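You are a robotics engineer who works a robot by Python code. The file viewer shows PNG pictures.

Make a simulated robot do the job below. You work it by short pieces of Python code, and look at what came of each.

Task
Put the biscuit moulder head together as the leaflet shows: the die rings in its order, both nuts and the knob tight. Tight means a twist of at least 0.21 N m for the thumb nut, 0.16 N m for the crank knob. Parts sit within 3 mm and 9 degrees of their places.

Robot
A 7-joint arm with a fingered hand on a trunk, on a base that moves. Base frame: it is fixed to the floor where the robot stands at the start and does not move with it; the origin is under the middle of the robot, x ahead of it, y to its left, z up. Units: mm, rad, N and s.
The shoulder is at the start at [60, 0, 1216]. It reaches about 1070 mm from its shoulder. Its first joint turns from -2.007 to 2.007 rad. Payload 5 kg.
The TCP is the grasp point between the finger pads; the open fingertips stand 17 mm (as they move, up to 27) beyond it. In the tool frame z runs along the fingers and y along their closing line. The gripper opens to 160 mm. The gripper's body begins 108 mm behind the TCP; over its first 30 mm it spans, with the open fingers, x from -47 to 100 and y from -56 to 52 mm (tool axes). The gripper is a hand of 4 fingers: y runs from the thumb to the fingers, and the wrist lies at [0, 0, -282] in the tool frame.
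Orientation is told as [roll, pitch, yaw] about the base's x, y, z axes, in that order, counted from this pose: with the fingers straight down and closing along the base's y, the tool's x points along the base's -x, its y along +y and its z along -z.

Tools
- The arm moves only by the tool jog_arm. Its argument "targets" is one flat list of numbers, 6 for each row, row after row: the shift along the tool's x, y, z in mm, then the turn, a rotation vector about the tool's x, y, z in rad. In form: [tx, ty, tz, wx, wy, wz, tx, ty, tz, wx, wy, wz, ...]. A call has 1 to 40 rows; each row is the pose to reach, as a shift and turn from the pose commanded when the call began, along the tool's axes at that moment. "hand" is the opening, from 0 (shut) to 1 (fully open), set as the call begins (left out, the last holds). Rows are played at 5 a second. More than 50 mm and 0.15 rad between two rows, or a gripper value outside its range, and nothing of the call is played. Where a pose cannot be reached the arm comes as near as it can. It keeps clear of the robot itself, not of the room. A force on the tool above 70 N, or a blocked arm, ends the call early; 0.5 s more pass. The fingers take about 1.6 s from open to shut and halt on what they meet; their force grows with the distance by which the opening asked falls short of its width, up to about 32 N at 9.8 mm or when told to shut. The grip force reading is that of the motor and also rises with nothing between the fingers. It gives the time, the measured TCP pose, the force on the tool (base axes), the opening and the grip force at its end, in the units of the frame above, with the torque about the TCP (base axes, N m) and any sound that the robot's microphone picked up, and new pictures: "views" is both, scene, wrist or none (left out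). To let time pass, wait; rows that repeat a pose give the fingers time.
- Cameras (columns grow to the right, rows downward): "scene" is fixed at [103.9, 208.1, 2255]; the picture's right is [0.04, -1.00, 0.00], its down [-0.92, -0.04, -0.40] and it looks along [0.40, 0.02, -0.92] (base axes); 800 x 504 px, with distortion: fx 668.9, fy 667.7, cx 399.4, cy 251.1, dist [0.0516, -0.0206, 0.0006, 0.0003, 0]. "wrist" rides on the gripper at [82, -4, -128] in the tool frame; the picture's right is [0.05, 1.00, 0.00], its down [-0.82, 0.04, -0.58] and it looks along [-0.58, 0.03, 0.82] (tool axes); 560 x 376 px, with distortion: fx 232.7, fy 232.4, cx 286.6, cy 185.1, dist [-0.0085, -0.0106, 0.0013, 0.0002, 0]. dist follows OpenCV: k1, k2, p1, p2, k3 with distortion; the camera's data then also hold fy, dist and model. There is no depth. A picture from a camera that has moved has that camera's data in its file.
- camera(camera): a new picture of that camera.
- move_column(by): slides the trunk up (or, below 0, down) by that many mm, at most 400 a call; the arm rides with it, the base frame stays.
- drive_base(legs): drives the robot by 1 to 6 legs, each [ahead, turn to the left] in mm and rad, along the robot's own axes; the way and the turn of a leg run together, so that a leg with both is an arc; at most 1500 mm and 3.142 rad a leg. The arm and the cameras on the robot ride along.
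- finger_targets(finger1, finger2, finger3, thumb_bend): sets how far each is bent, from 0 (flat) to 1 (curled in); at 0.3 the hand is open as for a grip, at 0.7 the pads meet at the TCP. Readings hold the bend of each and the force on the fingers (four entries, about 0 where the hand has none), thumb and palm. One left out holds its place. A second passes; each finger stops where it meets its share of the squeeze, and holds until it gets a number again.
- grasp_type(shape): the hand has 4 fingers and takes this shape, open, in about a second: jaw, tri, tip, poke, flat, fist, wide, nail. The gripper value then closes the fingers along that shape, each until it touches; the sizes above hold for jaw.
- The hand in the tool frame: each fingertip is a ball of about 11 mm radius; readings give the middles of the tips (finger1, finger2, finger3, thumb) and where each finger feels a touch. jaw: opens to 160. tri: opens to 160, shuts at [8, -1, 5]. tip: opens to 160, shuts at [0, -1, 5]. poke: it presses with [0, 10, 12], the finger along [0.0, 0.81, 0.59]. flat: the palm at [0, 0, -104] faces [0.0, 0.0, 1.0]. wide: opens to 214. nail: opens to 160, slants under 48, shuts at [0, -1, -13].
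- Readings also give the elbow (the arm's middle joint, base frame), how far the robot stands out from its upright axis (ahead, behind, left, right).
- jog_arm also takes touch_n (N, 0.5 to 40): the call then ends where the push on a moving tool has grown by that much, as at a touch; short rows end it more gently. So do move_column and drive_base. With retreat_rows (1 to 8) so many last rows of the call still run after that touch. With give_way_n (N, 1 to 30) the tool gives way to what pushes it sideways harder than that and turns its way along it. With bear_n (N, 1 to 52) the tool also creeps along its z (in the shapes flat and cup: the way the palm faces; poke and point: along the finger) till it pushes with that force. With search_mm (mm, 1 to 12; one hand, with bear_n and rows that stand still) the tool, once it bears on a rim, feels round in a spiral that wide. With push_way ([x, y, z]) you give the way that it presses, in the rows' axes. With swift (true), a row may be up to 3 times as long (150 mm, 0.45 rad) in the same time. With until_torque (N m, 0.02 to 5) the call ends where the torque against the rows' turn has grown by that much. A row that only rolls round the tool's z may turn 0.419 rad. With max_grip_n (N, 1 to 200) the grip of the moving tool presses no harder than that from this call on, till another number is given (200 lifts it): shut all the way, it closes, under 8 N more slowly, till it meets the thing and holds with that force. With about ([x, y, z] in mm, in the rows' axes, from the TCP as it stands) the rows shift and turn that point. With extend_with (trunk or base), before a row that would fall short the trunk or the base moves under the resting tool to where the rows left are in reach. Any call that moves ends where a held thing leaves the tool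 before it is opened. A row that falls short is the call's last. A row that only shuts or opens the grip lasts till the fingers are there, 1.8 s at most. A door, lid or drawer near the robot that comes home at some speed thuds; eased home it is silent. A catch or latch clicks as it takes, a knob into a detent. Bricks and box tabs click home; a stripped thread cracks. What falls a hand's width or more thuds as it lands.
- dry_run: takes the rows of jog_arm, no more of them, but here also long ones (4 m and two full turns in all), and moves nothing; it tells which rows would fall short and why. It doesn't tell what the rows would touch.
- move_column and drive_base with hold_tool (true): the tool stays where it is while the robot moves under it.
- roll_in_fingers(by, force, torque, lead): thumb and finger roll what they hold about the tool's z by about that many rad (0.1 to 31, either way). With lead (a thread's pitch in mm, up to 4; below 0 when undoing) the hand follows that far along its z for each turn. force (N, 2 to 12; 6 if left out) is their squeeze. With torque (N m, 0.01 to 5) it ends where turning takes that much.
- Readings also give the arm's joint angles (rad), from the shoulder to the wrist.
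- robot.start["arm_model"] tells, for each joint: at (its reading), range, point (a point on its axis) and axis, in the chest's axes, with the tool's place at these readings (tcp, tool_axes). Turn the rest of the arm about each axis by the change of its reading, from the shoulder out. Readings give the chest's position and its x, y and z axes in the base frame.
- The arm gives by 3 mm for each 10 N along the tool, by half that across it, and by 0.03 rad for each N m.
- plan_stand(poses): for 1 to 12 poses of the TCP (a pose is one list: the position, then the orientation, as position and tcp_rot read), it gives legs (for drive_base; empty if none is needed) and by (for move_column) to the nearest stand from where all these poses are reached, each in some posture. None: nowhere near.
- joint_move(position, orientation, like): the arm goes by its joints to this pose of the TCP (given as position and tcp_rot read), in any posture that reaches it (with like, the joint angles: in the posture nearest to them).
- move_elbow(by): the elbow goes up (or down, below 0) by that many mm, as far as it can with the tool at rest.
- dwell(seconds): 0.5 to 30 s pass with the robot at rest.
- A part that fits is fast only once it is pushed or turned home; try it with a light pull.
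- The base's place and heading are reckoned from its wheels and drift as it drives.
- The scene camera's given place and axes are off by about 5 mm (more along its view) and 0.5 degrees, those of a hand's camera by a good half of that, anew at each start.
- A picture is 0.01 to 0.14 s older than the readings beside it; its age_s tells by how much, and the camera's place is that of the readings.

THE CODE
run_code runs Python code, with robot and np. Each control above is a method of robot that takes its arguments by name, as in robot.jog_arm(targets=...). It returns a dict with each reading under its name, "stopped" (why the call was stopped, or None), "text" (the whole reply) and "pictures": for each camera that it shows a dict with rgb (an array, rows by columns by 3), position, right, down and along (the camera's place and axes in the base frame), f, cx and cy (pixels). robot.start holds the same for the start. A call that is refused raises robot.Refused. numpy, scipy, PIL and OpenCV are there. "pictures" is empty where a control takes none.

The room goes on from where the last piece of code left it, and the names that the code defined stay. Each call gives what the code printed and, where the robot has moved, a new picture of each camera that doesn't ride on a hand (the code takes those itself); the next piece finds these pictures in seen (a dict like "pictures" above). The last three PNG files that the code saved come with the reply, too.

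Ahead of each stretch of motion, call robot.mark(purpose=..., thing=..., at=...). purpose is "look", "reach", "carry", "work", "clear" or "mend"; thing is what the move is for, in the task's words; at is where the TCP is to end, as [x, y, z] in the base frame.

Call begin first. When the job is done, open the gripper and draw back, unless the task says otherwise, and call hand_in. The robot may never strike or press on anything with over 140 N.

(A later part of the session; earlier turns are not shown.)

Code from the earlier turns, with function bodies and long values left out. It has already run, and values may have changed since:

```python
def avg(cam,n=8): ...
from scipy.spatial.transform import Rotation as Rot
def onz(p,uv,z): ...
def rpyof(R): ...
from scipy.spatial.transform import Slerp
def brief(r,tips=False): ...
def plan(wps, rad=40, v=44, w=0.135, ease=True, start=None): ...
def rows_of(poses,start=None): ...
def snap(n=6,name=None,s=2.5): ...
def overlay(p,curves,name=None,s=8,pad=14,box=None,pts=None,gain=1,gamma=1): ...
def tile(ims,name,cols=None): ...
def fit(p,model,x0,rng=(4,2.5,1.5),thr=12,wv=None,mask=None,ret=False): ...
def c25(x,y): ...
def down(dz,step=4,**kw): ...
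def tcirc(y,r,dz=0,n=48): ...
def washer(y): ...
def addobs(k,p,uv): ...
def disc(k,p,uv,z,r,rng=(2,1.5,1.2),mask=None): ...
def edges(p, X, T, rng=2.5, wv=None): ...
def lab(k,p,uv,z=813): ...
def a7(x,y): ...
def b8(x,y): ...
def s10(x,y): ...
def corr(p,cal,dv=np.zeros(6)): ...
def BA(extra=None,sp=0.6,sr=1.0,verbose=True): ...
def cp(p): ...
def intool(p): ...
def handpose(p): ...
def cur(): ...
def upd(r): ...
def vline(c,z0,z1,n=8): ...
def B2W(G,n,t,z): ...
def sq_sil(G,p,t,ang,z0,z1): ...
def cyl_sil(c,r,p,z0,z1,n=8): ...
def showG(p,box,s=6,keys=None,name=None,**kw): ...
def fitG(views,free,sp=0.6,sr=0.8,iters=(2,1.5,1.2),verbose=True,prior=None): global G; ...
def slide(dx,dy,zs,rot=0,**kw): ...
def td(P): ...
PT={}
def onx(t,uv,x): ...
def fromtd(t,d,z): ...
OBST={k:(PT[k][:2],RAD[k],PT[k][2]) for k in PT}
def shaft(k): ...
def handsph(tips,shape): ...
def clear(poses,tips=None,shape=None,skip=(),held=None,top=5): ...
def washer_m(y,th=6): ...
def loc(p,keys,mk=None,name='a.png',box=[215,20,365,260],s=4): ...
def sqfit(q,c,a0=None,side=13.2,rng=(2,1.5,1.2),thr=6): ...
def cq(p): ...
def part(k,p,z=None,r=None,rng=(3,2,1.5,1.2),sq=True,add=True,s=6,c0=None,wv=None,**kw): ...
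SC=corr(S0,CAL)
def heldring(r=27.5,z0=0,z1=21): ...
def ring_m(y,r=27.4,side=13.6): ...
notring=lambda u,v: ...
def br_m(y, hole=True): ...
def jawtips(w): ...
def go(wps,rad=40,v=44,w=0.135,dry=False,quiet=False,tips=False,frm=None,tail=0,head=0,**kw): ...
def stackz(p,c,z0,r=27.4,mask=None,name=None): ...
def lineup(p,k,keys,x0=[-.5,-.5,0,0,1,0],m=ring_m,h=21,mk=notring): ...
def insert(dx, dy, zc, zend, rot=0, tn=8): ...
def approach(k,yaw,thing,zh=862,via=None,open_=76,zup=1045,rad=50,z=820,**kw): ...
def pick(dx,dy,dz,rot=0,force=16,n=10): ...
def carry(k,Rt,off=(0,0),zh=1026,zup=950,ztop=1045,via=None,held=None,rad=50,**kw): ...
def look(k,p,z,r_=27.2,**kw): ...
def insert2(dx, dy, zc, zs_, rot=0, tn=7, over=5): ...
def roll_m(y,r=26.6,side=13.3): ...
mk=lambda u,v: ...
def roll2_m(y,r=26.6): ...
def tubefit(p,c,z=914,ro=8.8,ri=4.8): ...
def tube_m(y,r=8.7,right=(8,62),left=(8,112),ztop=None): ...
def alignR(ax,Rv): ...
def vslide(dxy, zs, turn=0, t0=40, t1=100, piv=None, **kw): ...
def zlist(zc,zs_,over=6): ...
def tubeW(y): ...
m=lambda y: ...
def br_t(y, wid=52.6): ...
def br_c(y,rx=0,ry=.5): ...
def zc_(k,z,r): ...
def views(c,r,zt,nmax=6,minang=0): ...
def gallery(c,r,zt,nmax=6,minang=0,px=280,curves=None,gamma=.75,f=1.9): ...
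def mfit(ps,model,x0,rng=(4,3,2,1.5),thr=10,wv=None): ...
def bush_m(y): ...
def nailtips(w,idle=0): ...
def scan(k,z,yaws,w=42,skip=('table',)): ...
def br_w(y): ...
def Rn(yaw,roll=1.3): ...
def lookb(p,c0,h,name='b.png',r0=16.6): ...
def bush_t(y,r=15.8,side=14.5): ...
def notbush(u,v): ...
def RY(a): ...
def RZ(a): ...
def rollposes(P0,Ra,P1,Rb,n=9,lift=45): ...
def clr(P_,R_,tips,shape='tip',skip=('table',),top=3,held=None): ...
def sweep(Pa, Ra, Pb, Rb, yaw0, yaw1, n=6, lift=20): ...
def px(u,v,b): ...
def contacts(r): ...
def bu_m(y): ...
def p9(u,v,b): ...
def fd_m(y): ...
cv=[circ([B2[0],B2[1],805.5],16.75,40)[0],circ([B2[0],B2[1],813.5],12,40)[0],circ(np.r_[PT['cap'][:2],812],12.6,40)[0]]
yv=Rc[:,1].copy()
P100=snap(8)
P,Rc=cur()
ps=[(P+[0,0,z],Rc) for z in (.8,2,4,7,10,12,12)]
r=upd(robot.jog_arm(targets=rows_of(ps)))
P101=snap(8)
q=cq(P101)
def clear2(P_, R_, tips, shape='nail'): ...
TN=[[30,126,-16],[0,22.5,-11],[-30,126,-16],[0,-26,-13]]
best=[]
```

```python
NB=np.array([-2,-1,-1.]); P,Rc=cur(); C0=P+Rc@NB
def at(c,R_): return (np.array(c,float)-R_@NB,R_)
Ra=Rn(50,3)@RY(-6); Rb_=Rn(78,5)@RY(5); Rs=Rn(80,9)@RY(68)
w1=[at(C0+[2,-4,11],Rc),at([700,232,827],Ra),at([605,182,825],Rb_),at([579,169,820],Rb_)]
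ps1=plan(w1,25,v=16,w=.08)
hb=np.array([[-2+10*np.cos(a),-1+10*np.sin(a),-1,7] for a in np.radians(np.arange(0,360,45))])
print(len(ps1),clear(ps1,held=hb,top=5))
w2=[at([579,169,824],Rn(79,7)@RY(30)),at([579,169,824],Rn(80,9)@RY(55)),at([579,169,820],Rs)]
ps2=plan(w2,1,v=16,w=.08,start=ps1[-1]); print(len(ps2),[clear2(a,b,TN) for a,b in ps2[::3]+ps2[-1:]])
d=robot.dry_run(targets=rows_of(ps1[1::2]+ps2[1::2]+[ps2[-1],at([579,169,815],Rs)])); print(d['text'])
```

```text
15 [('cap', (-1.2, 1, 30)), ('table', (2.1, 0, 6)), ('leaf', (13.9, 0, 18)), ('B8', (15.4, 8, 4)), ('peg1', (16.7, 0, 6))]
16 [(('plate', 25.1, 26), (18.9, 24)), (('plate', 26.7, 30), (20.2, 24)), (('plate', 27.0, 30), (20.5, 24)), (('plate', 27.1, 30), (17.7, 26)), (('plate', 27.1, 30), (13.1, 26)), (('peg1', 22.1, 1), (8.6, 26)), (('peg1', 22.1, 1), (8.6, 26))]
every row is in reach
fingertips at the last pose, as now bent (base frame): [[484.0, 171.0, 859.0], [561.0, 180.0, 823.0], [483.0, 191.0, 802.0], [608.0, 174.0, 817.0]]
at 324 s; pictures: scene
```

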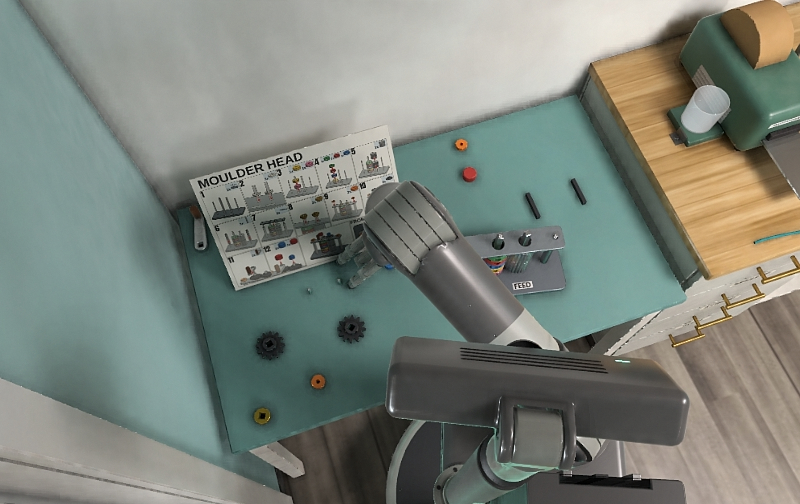

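```python
w1=[at(C0+[3,-1,13],Rc),at([704,232,829],Ra),at([607,184,827],Rb_),at([579,169,821],Rb_)]
ps1=plan(w1,12,v=15,w=.08); print(len(ps1),clear(ps1,held=hb,top=5))
robot.mark(purpose='mend',thing='fallen brass bush',at=[579.,169.,817.])
r=go(w1,12,v=15,w=.08,tips=True); contacts(r)
P102=snap(8); q=cq(P102)
tile([overlay(cp(p),[],None,8,box=[215,135,350,215],gamma=.6) for p in (P101,P102)],'b.png',1)
```

```text
16 [('cap', (-0.0, 0, 30)), ('table', (2.3, 0, 6)), ('leaf', (13.3, 0, 18)), ('B8', (14.7, 8, 4)), ('peg1', (15.4, 0, 6))]
t 327.9 P [579.7, 166.7, 817.2] rpy [ 5.2  4.9 78.4] F [0.5, 0.0, -1.0] M [0.01, -0.01, -0.02] w 23.0 gf 10.6 q [-1.04  0.79 -0.44  2.26 -2.11 -0.49  0.16] chestz 1216.3 ['touch: [-, [-5.3, 15.5, -0.8], -, [-1.9, -18.6, -1.4]]', "joints allow a turn about the tool's z of: [2.967, -3.665]"]
   tips [[29.9, 95.2, 3.6], [-0.3, 22.5, -10.7], [-29.9, 94.8, 3.7], [0.1, -26.2, -12.9]] ff [0.0, 9.6, 0.0, 0.0, 9.5, 0.1] bend [0.27, 0.7, 0.27, 0.54]
  finger 1 offset [  6.78   2.78 -10.88] down deg 56 at [565.75 175.15 818.93]
  finger 3 offset [ -8.21   2.79 -10.9 ] down deg 52 at [598.34 164.77 816.76]
at 328 s; pictures: scene, b.png
```

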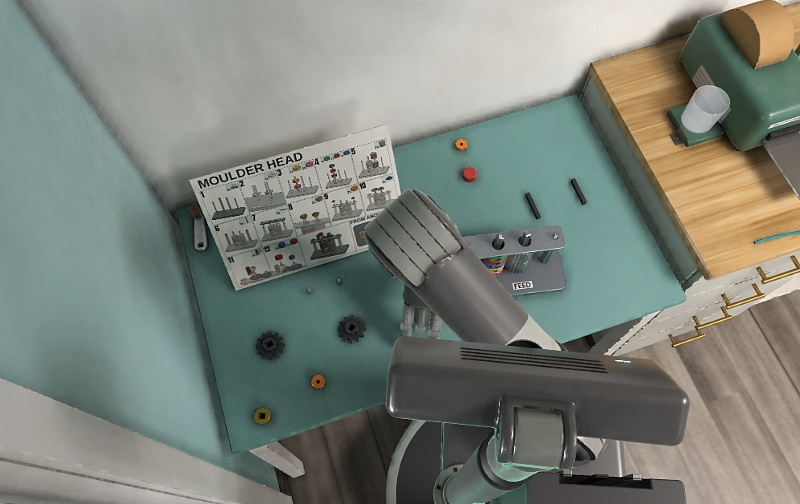

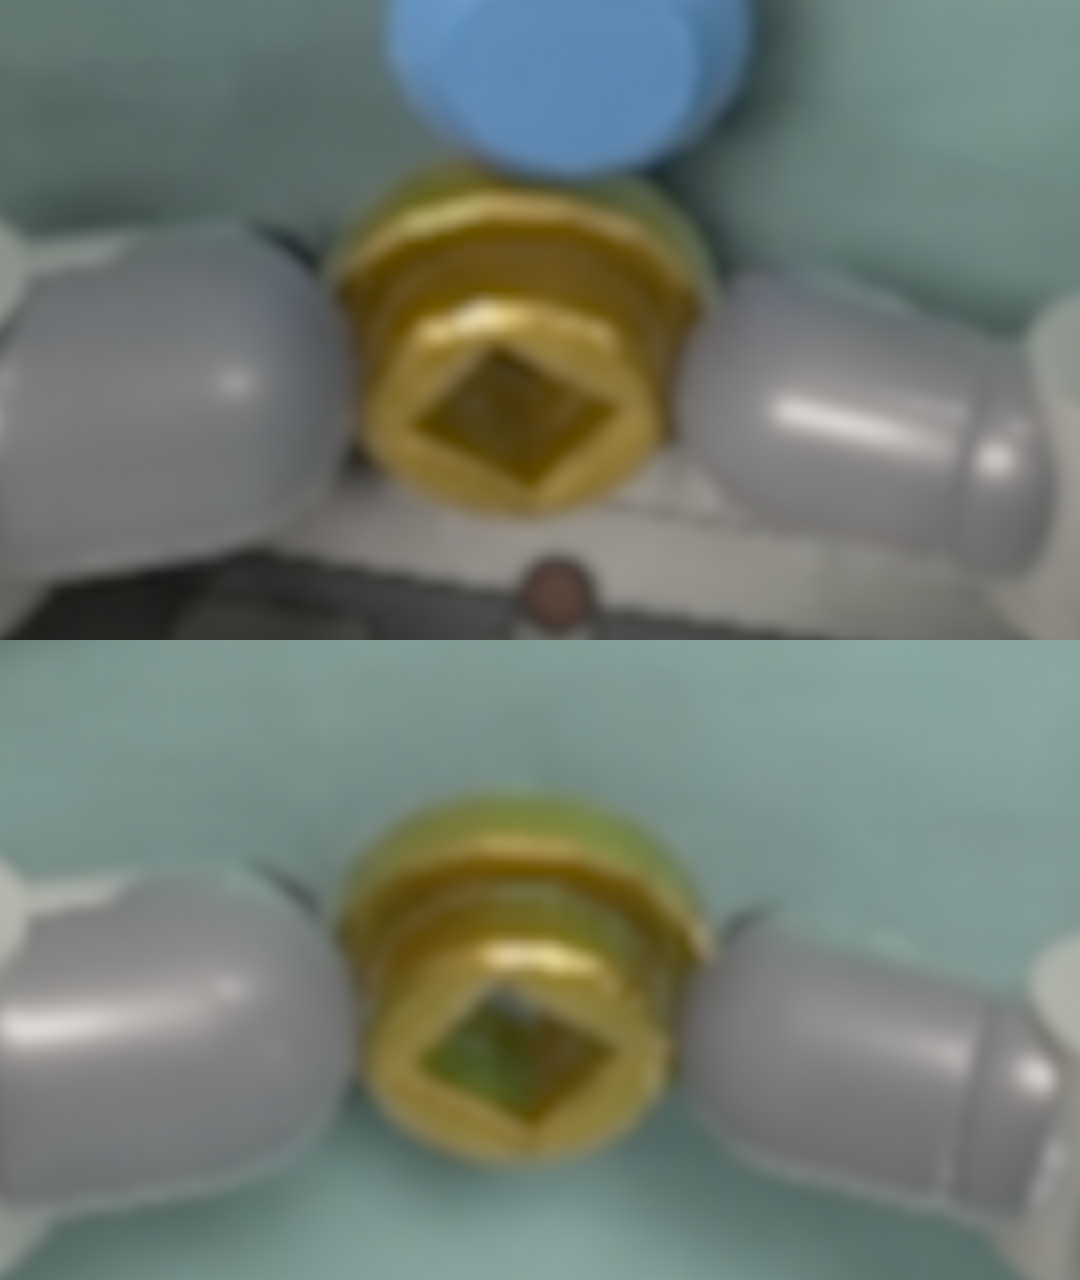

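```python
r=upd(robot.finger_targets(finger1=0.,finger3=0.)); brief(r,True); contacts(r)
assert r['touch'][1] is not None and r['touch'][3] is not None
w2=[at([579,169,825],Rn(79,7)@RY(25)),at([579,169,827],Rn(80,9)@RY(55)),at([579,169,823],Rs)]
r=go(w2,1,v=16,w=.08,tips=True); contacts(r)
P103=snap(8,'a.png')
```

```text
t 328.9 P [580.0, 166.8, 817.3] rpy [ 5.2  5.  78.4] F [-0.5, 0.1, -0.2] M [-0.01, -0.05, 0.04] w 127.5 gf 9.4 q [-1.04  0.79 -0.45  2.26 -2.12 -0.49  0.16] chestz 1216.3 ['mean force: [-0.12, -0.06, -0.53]', 'touch: [-, [-5.4, 15.0, -1.2], -, [-2.5, -18.3, -0.6]]']
   tips [[29.5, 112.2, -6.2], [-0.3, 22.5, -10.7], [-29.5, 112.2, -5.5], [-0.4, -26.4, -12.7]] ff [0.1, 9.0, 0.0, 0.1, 9.0, 0.0] bend [0.13, 0.7, 0.13, 0.54]
  finger 1 offset [  7.33   2.78 -10.54] down deg 53 at [566.6  175.27 819.36]
  finger 3 offset [ -8.74   2.93 -11.46] down deg 51 at [598.39 165.47 816.04]
t 332.5 P [576.3, 168.0, 826.4] rpy [ 22.5  66.6 101. ] F [-0.6, 0.4, -0.1] M [0.0, -0.02, -0.02] w 129.5 gf 9.7 q [-1.38  1.46 -0.63  1.42 -2.37 -1.86  1.39] chestz 1216.3 ['touch: [-, [-4.7, 15.1, -2.2], -, [-3.0, -17.4, -1.3]]', "joints allow a turn about the tool's z of: [1.745, -4.712]"]
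   tips [[29.9, 114.0, -6.7], [-0.2, 21.0, -11.9], [-30.1, 114.3, -6.1], [-0.4, -26.4, -12.7]] ff [0.1, 9.0, 0.0, 0.0, 9.0, 0.2] bend [0.11, 0.7, 0.11, 0.54]
  finger 1 offset [ 3.33 -8.03 -8.58] down deg 45 at [561.71 174.37 825.18]
  finger 3 offset [-11.4   -7.79  -5.2 ] down deg 21 at [593.3  167.41 821.48]
at 332 s; pictures: scene, a.png
```

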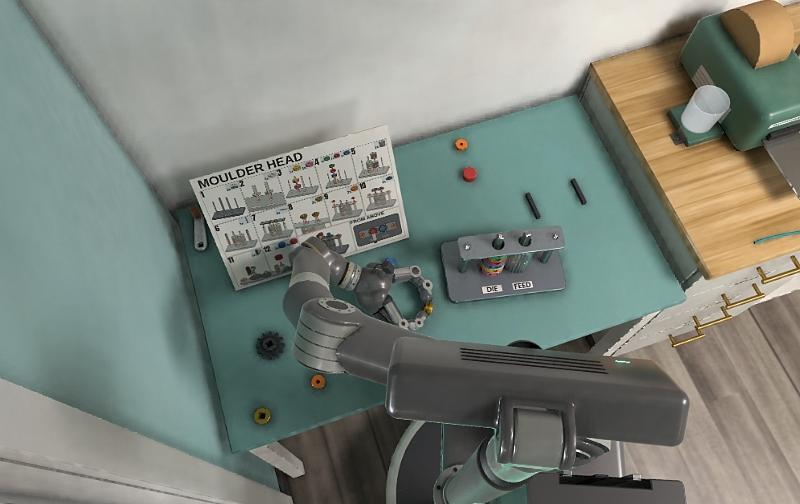

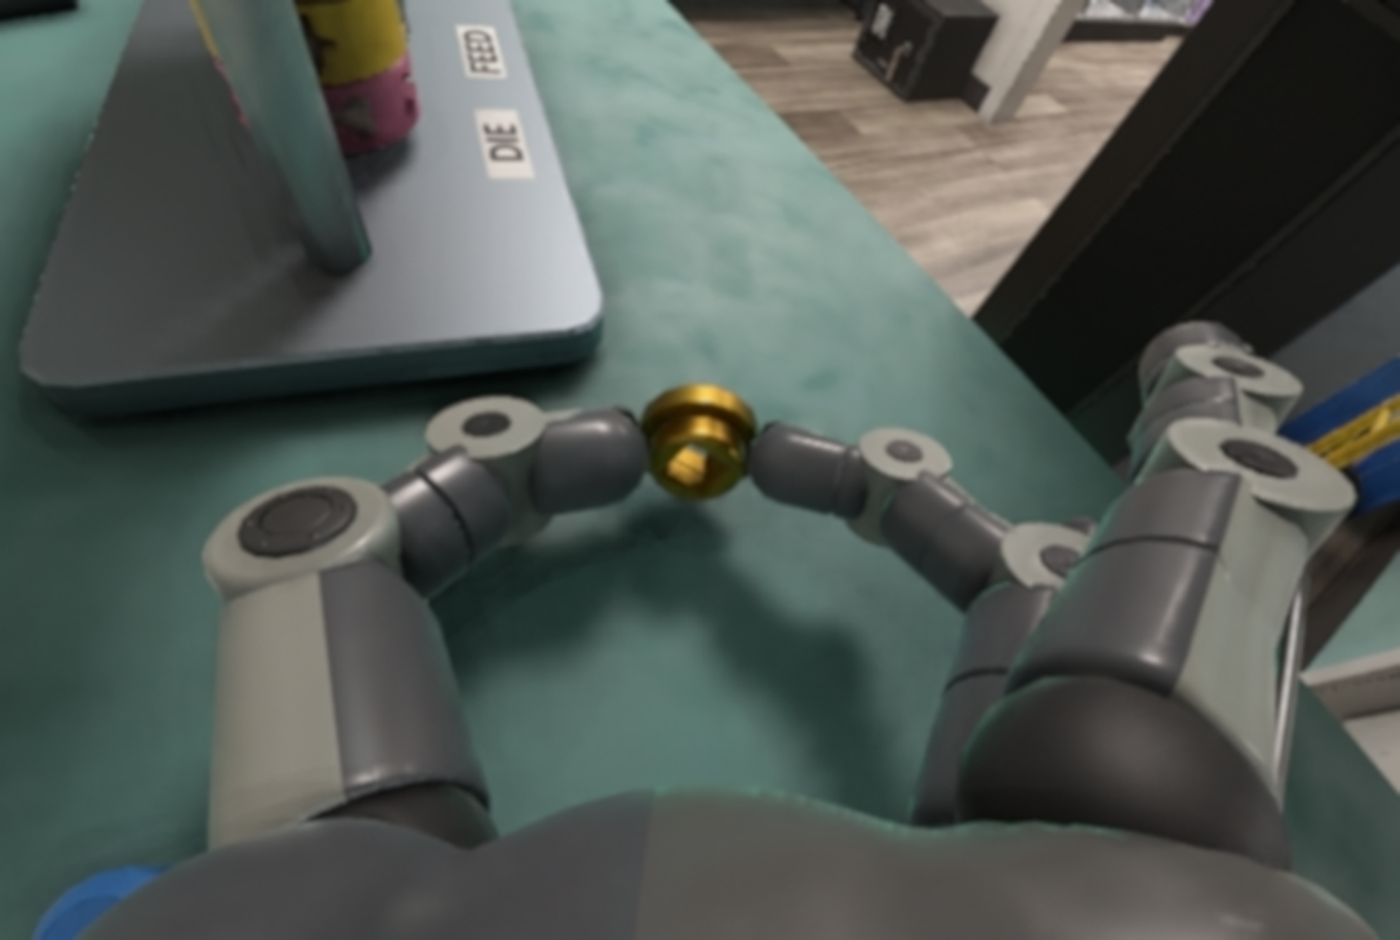

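```python
P,Rc=cur(); ps=[(P+[0,0,-z],Rc) for z in (2,3.5,5,6.2,7.4,8.6,9.8,11)]
r=upd(robot.jog_arm(targets=rows_of(ps),touch_n=2)); brief(r,True); contacts(r)
P104=snap(6)
tile([overlay(cp(p),[],None,8,box=[215,135,350,225],gamma=.6) for p in (P103,P104)],'b.png',1)
```

```text
t 334.2 P [576.9, 167.7, 819.6] rpy [ 22.5  66.6 101. ] F [-0.7, 0.3, 0.1] M [-0.02, -0.02, 0.0] w 129.4 gf 8.7 q [-1.37  1.48 -0.62  1.4  -2.36 -1.86  1.39] chestz 1216.3 ['touch: [-, [-4.4, 14.1, -2.1], -, [-3.4, -18.9, -0.8]]', "joints allow a turn about the tool's z of: [1.745, -4.712]", "stopped in row 6: the force on the tool changed by as much as was asked; the commanded pose now lies on the row's line, as far along as the tool got"]
   tips [[29.9, 114.0, -6.7], [-0.2, 21.0, -11.9], [-30.1, 114.3, -6.1], [-0.4, -26.4, -12.7]] ff [0.0, 8.7, 0.0, 0.0, 8.5, 0.0] bend [0.11, 0.7, 0.11, 0.54]
  finger 1 offset [ 4.31 -8.4  -8.49] down deg 42 at [563.28 173.69 818.47]
  finger 3 offset [-10.08  -8.34  -5.97] down deg 25 at [595.22 166.56 813.9 ]
at 334 s; pictures: scene, b.png
```

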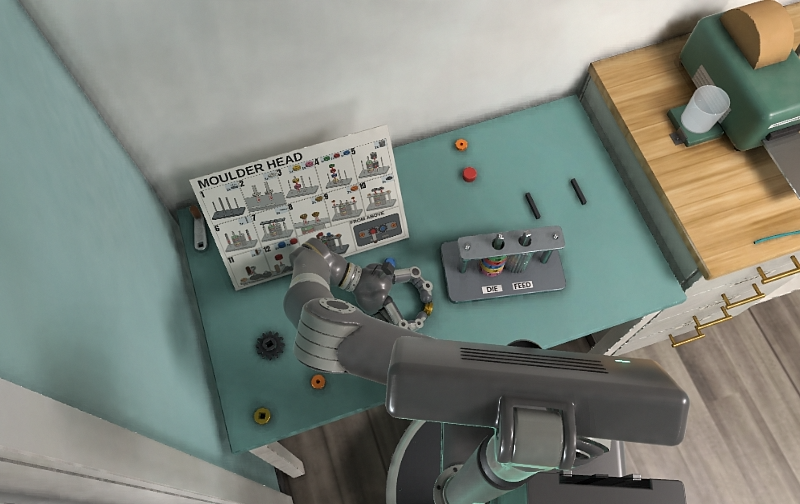

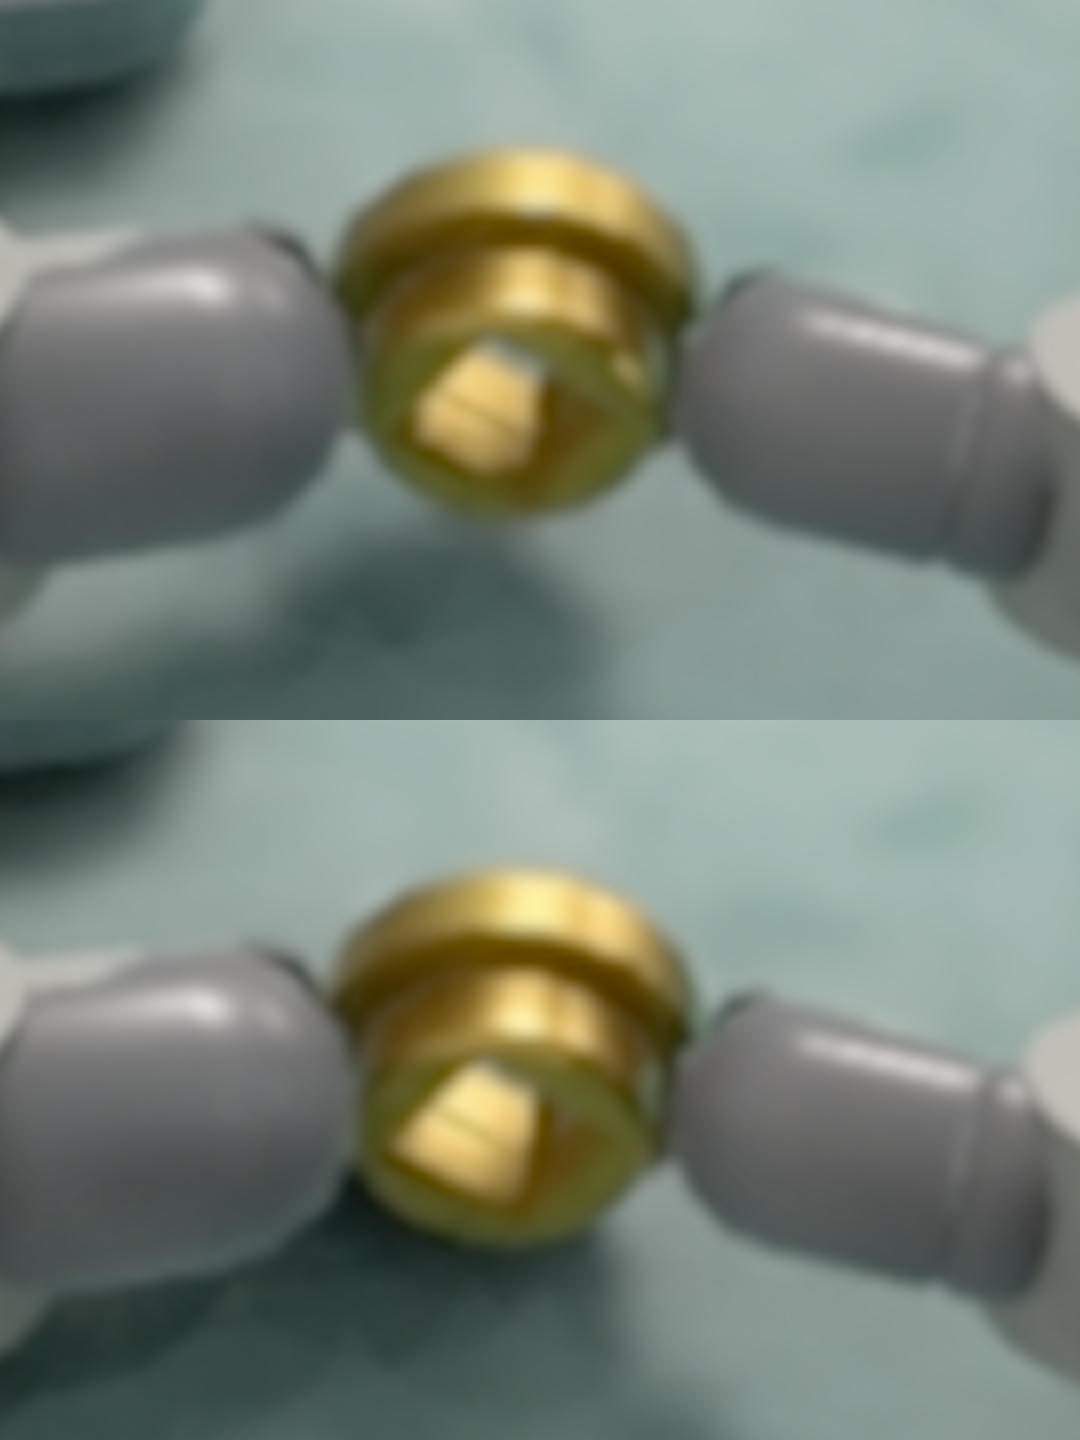

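```python
P,Rc=cur(); u=np.array([np.cos(np.radians(80)),np.sin(np.radians(80)),0])
ps=[(P+u*s_+[0,0,-z],Rc) for s_,z in ((1,.7),(3,1),(5,1.3),(7,1.7))]
r=upd(robot.jog_arm(targets=rows_of(ps))); brief(r,True); contacts(r)
P105=snap(6)
tile([overlay(cp(p),[],None,8,box=[215,135,350,225],gamma=.6) for p in (P104,P105)],'b.png',1)
```

```text
t 335.4 P [579.6, 173.5, 820.1] rpy [ 22.5  66.6 101. ] F [-0.2, 0.1, 2.4] M [0.0, 0.0, -0.03] w 129.5 gf 9.7 q [-1.36  1.48 -0.62  1.37 -2.35 -1.88  1.41] chestz 1216.3 ['touch: [-, [-3.5, 14.6, -1.8], -, [-2.6, -19.3, -1.5]]', "joints allow a turn about the tool's z of: [1.745, -4.712]"]
   tips [[29.9, 114.0, -6.7], [-0.2, 21.0, -11.9], [-30.1, 114.3, -6.1], [-0.4, -26.4, -12.7]] ff [0.1, 9.7, 0.0, 0.0, 9.5, 0.1] bend [0.11, 0.7, 0.11, 0.54]
  finger 1 offset [ 3.82 -8.94 -7.7 ] down deg 38 at [565.5  178.95 819.76]
  finger 3 offset [-9.48 -8.09 -5.04] down deg 22 at [598.52 172.62 815.33]
at 335 s; pictures: scene, b.png
```

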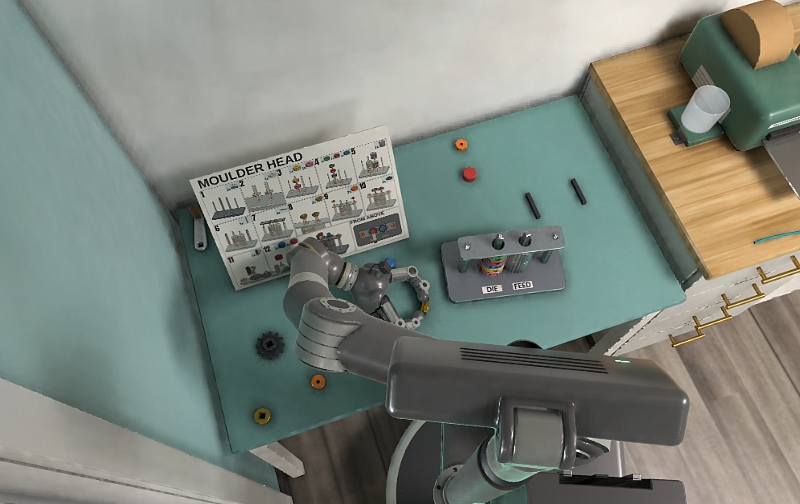

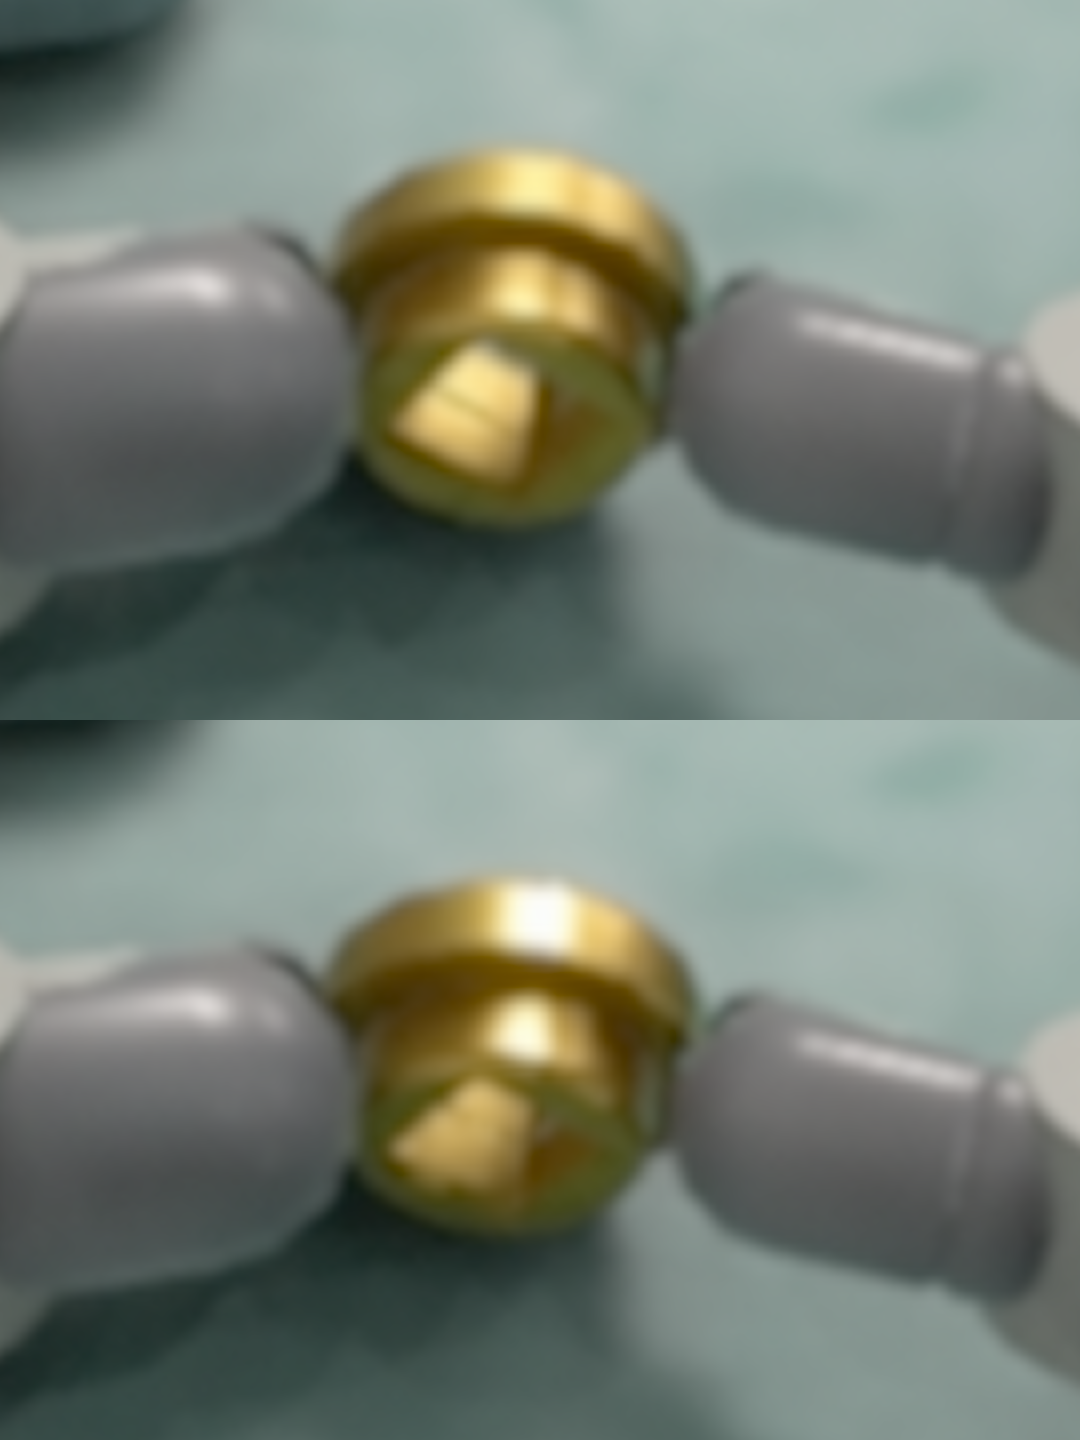

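```python
P,Rc=cur(); ps=[(P+u*s_+[0,0,-z],Rc) for s_,z in ((2,.3),(4.5,.7),(7,1.2),(9,1.6))]
r=upd(robot.jog_arm(targets=rows_of(ps))); brief(r,True); contacts(r)
P106=snap(4)
r=slide(0,0,[0,0,0],hand=44/160); brief(r,True)
P107=snap(8,'a.png')
tile([overlay(cp(p),[],None,7,box=[215,135,350,235],gamma=.6) for p in (P106,P107)],'b.png',1)
```

```text
t 336.5 P [581.3, 182.1, 817.6] rpy [ 22.5  66.6 101. ] F [0.8, -0.4, 2.8] M [-0.02, -0.03, -0.02] w 129.5 gf 10.1 q [-1.36  1.49 -0.62  1.34 -2.34 -1.91  1.43] chestz 1216.3 ['touch: [-, [-1.1, 13.4, -1.3], -, [-0.9, -19.2, -1.3]]', "joints allow a turn about the tool's z of: [1.745, -4.887]"]
   tips [[29.9, 114.0, -6.7], [-0.2, 21.0, -11.9], [-30.1, 114.3, -6.1], [-0.4, -26.4, -12.7]] ff [0.1, 9.6, 0.0, 0.0, 9.9, 0.0] bend [0.11, 0.7, 0.11, 0.54]
  finger 1 offset [  5.07 -10.53  -5.86] down deg 27 at [568.44 185.96 819.1 ]
  finger 3 offset [-9.49 -8.91 -3.54] down deg 15 at [600.21 180.39 814.33]
t 338.1 P [580.8, 183.6, 818.2] rpy [ 22.5  66.6 101. ] F [0.6, -2.1, 0.3] M [-0.01, -0.02, 0.05] w 46.3 gf 0.2 q [-1.36  1.49 -0.62  1.34 -2.34 -1.91  1.43] chestz 1216.3 ['mean force: [0.24, -0.14, 0.91]', "joints allow a turn about the tool's z of: [1.745, -4.887]"]
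   tips [[29.6, 125.1, -14.8], [-0.2, 32.4, -12.3], [-30.1, 123.6, -15.1], [-0.2, -35.1, -14.0]] ff [0.0, 0.0, 0.0, 0.1, 0.0, 0.0] bend [0.02, 0.63, 0.02, 0.46]
at 338 s; pictures: scene, a.png, b.png
```

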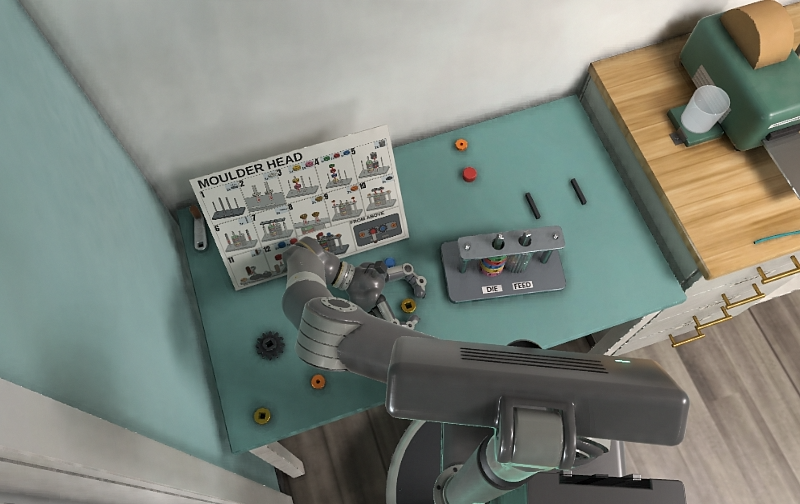

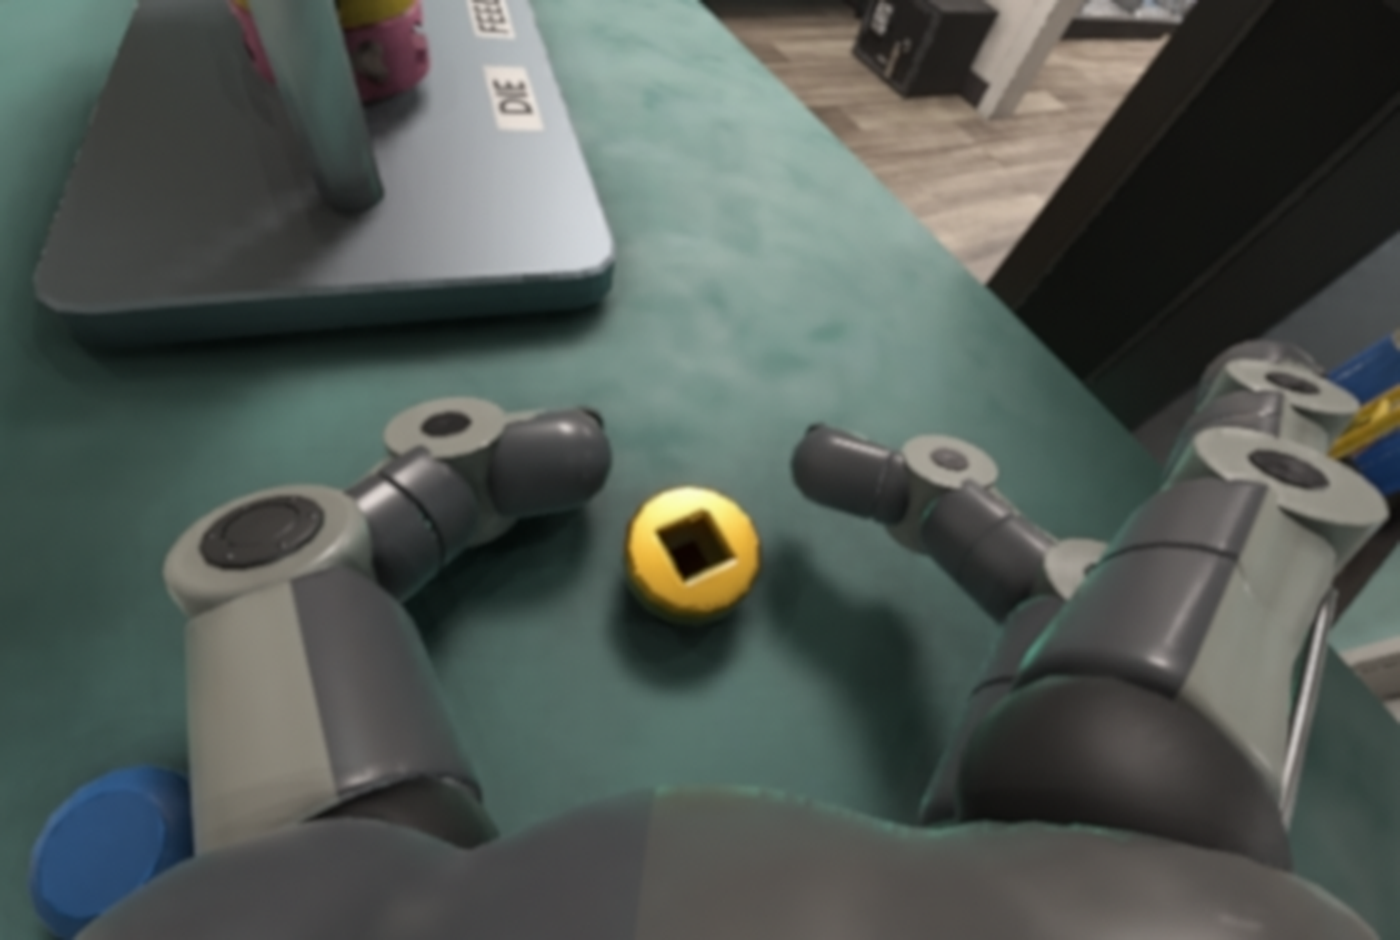

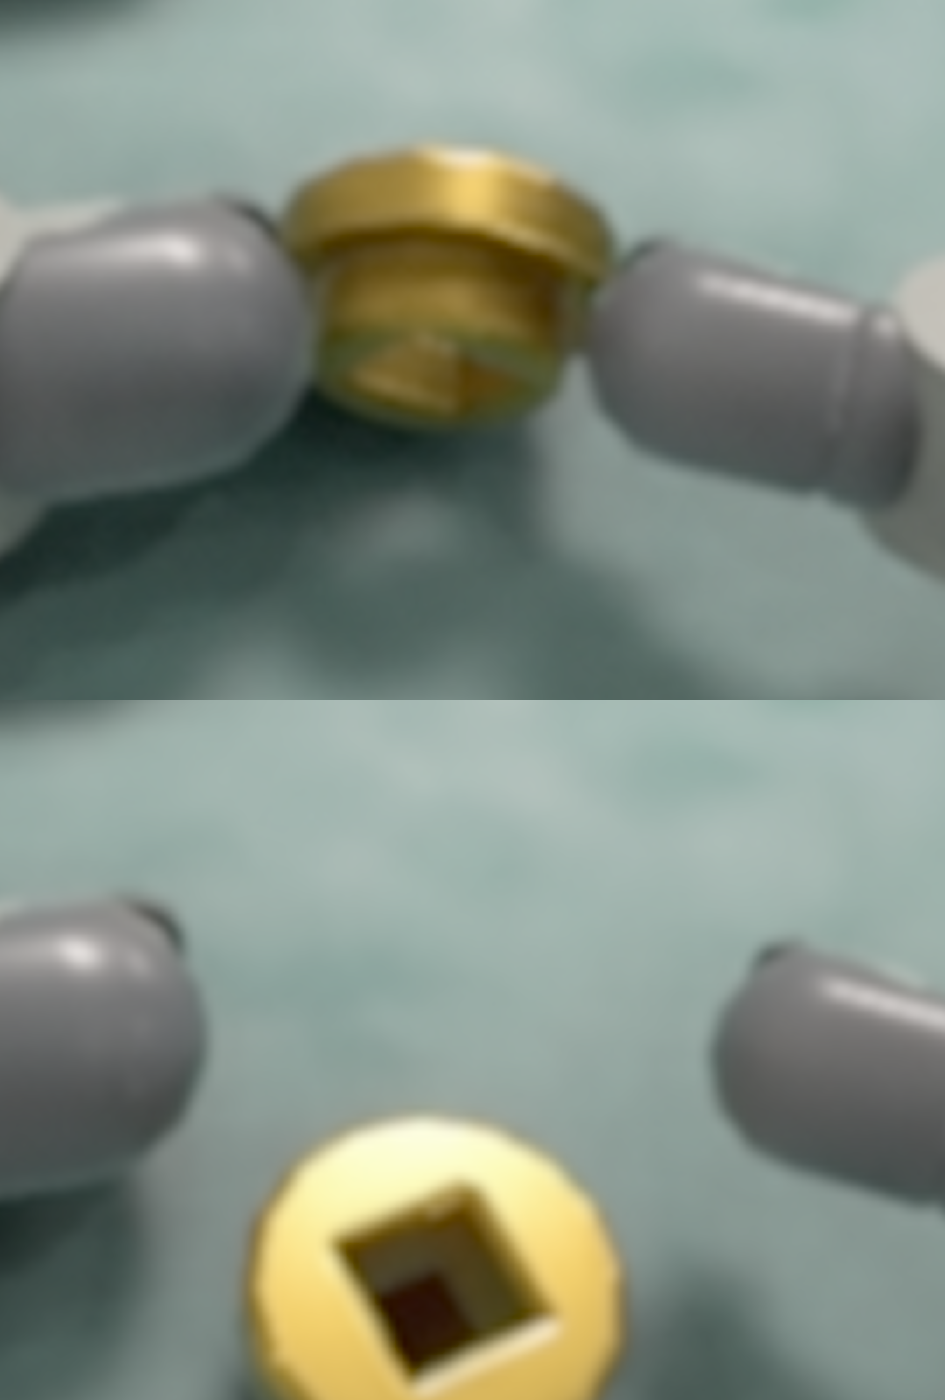

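```python
q=cq(P107); c0=onz(q,c25(694,550),813.5); print(c0)
best=None
for h in range(0,90,10):
    x,res,n=fit(q,lambda y:bush_m([y[0],y[1],813.5,y[2],y[3],y[4]]),[c0[0],c0[1],16.3,14.3,h],rng=(4,2.5,1.5,1.2),thr=8)
    if best is None or res/n<best[1]/best[2]: best=(x,res,n)
print(best); B3=np.r_[best[0][:2],812.5]; H3=best[0][4]%90
s=avg('scene'); s2=dict(SC); s2['rgb']=s['rgb']; s2.pop('spl',None); s2.pop('f32',None); SCN=s2
x,res,n=fit(SCN,lambda y:bush_m([y[0],y[1],812.5,y[2],y[3],y[4]]),[B3[0],B3[1],16.3,13.3,H3],rng=(2.5,1.5,1.2),thr=8); print('scene',x,res,n)
tile([overlay(q,[bush_m([*best[0][:2],813.5,*best[0][2:]])[0]],None,8,gamma=.7),overlay(SCN,[bush_m([*x[:2],812.5,*x[2:]])[0]],None,14,gamma=.7,pad=10)],'b.png')
PT['bushR']=np.r_[x[:2],812.5]; scan('bushR',800,range(-180,130,15),w=43)
```

```text
[585.42 212.19 813.5 ]
(array([584.92, 210.56,  15.78,  14.62,  21.83]), np.float64(0.1363792098819998), np.int64(54))
0.7171968296721878
scene [586.29 213.26  15.94  13.2   21.28] 0.11307099398631032 56
-180 [('plate', -11.0), ('plate', -11.0), ('plate', -9.0), ('B8', 25.1)]
-165 [('plate', -11.0), ('plate', -10.0), ('plate', -9.0), ('B8', -2.4)]
-150 [('plate', -11.0), ('plate', -11.0), ('plate', -9.0), ('B8', -2.4)]
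-135 [('plate', -11.0), ('plate', -11.0), ('plate', -9.0), ('B8', -5.5)]
-120 [('plate', -9.0), ('plate', -8.1), ('plate', -3.1), ('B8', 1.8)]
-105 [('plate', 2.6), ('plate', 10.8), ('plate', 13.7), ('cap', 21.0)]
-90 [('cap', -3.9), ('cap', -3.8), ('cap', 5.3), ('leaf', 29.5)]
-75 [('cap', -11.0), ('cap', -9.3), ('cap', -6.6), ('leaf', 29.5)]
-60 [('cap', -0.3), ('cap', 0.1), ('cap', 3.4), ('leaf', 28.8)]
-45 [('cap', -11.0), ('cap', -10.7), ('cap', -6.1), ('leaf', 30.4)]
-30 [('cap', 9.2), ('cap', 9.8), ('cap', 20.1), ('peg1', 26.7)]
-15 [('gearR', 15.1), ('gearR', 15.3), ('gearR', 17.4), ('plate', 33.3)]
0 [('gearR', -11.0), ('gearR', -8.5), ('gearR', -3.7), ('plate', 24.6)]
15 [('gearR', -11.0), ('gearR', -11.0), ('gearR', -4.2), ('plate', 23.5)]
30 [('gearR', -11.0), ('gearR', -6.1), ('gearR', 1.0), ('plate', 26.8)]
45 [('gearR', -11.0), ('gearR', -11.0), ('gearR', -6.6), ('plate', 33.6)]
60 [('gearR', 5.9), ('gearR', 6.0), ('gearR', 7.3), ('plate', 43.9)]
75 [('gearR', 31.2), ('gearR', 31.3), ('gearR', 37.6), ('cap', 55.1)]
90 [('cap', 40.8), ('cap', 40.8), ('cap', 40.8), ('B8', 48.9)]
105 [('cap', 30.7), ('cap', 30.7), ('cap', 30.7), ('B8', 35.1)]
120 [('cap', 28.6), ('B8', 28.6), ('cap', 28.6), ('B8', 28.6)]
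at 338 s; pictures: b.png
```

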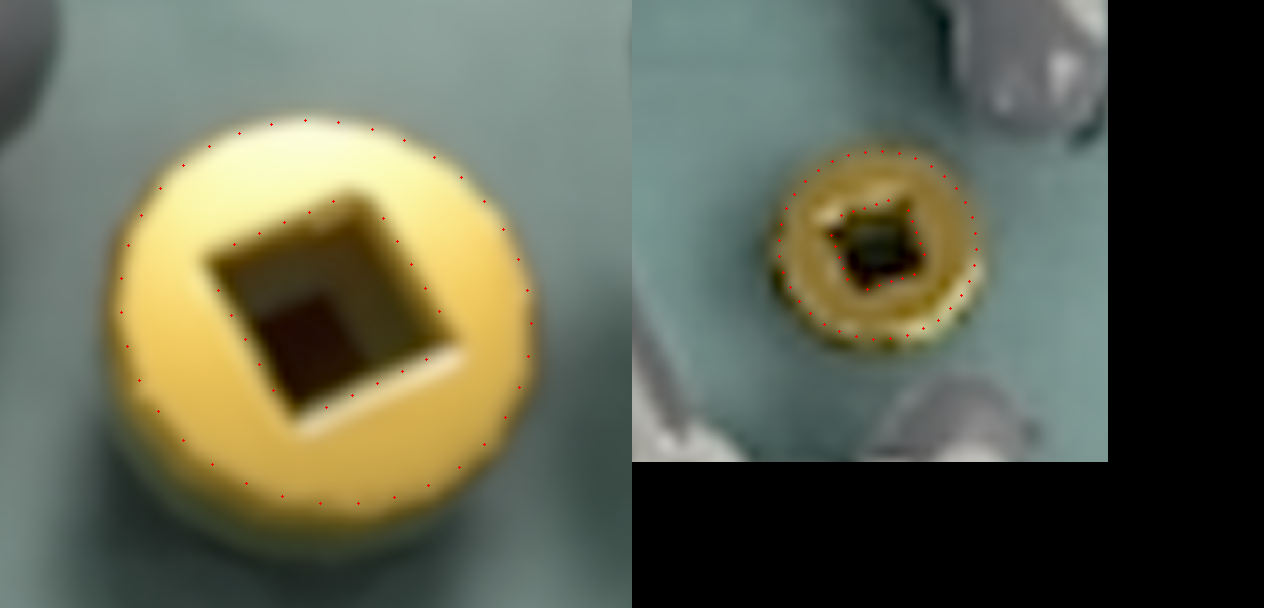

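```python
P,Rc=cur(); Rp=Rn(93,1.0); tg=PT['bushR']+Rp@[0,1.3,0]; OBST['bushR']=(PT['bushR'][:2],17,815)
Rm=Slerp([0,1],Rot.from_matrix([Rc,Rp]))([0.15])[0].as_matrix()
wps=[(P+[0,0,28],Rm),([tg[0],tg[1],850],Rp),([tg[0],tg[1],832],Rp)]
ps=plan(wps,10); print(len(ps),clear(ps,nailtips(44),'nail',top=5))
Rt=Rn(96.5,1.0); f=shaft('feed')
w2=[([tg[0],tg[1],801],Rp),([tg[0],tg[1],900],Rp),([610,90,1030],Rt),([f[0],f[1],1030],Rt),([f[0],f[1],945],Rt)]
ps2=plan(w2,40,start=ps[-1]); print(clear(ps+ps2[:-3],nailtips(30,2),'nail',skip=('table','bushR'),top=5))
print(robot.dry_run(targets=rows_of(ps+ps2))['text'])
```

```text
11 [('table', (9.9, 0, 26)), ('bushR', (10.6, 0, 24)), ('gearR', (16.4, 0, 23)), ('cap', (26.4, 0, 28)), ('peg1', (28.2, 0, 1))]
[('gearR', (18.0, 0, 23)), ('cap', (27.2, 0, 28)), ('peg1', (28.2, 0, 1)), ('die', (32.5, 19, 24)), ('leaf', (37.5, 0, 3))]
every row is in reach
fingertips at the last pose, as now bent (base frame): [[580.0, -73.0, 961.0], [669.0, -32.0, 956.0], [574.0, -13.0, 961.0], [735.0, -25.0, 957.0]]
at 338 s; pictures: scene
```

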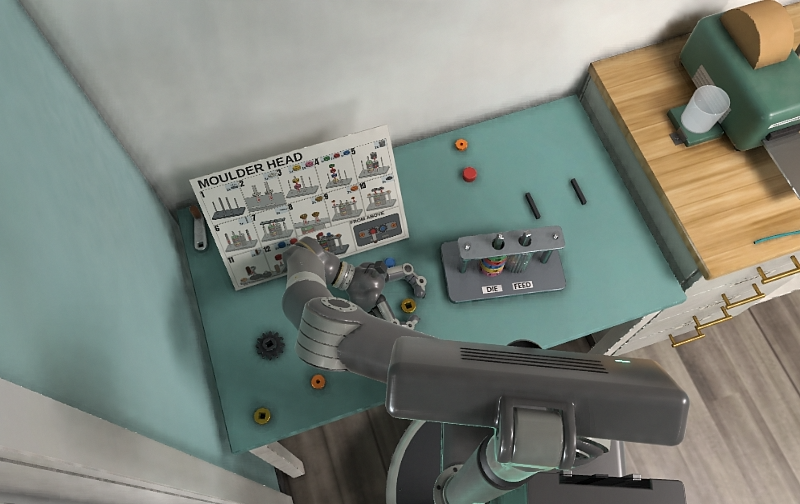

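```python
robot.mark(purpose='reach',thing='brass bush',at=[float(tg[0]),float(tg[1]),800.])
r=go(wps,10,tips=True,max_grip_n=8)
P108=snap(8,'a.png')
def lookb(p,c0,h,name='b.png',r0=15.85):
    q=cq(p); x,res,n=fit(q,lambda y:bush_m([y[0],y[1],y[2],r0,y[3],y[4]]),[c0[0],c0[1],c0[2],14.5,h],rng=(6,4,2.5,1.5,1.2),thr=8)
    x2,res2,n2=fit(q,lambda y:bush_m([y[0],y[1],c0[2],y[2],y[3],y[4]]),[c0[0],c0[1],r0,14.5,h],rng=(6,4,2.5,1.5,1.2),thr=8)
    Ph,Rh=handpose(p); yaw=np.degrees(rpyof(Rh)[2]); d=Rh.T@(np.r_[x2[:2],c0[2]]-Ph)
    print('z free',x,round(res,2),n,'| z fixed',x2,round(res2,2),n2); print('hand',Ph,round(yaw,1),'in tool',d,'hole vs hand',round((x2[4]-yaw+45)%90-45,1))
    overlay(q,[bush_m([x2[0],x2[1],c0[2],x2[2],x2[3],x2[4]])[0]],name,10,pad=12,gamma=.7); return d,x2
d,x2=lookb(P108,PT['bushR'],21.5)
```

```text
t 340.9 P [585.8, 212.2, 831.6] rpy [ 1.1 -0.2 93.3] F [-0.7, -0.2, 0.9] M [0.04, 0.0, -0.05] w 46.3 gf 0.1 q [-1.03  0.72 -0.35  2.26 -2.16 -0.36 -0.06] chestz 1216.0 ["joints allow a turn about the tool's z of: [3.142, -3.491]"]
   tips [[29.6, 125.1, -14.8], [-0.2, 32.4, -12.3], [-30.1, 123.6, -15.1], [-0.2, -35.1, -14.0]] ff [0.1, 0.0, 0.1, 0.1, 0.0, 0.0] bend [0.02, 0.63, 0.02, 0.46]
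z free [586.89 209.92 819.2   12.14  23.79] 0.17 52 | z fixed [586.6  213.78  16.6   12.71  23.79] 0.17 52
hand [585.14 212.84 832.17] 93.2 in tool [-0.79 -1.87 19.64] hole vs hand 20.6
at 341 s; pictures: scene, a.png, b.png
```

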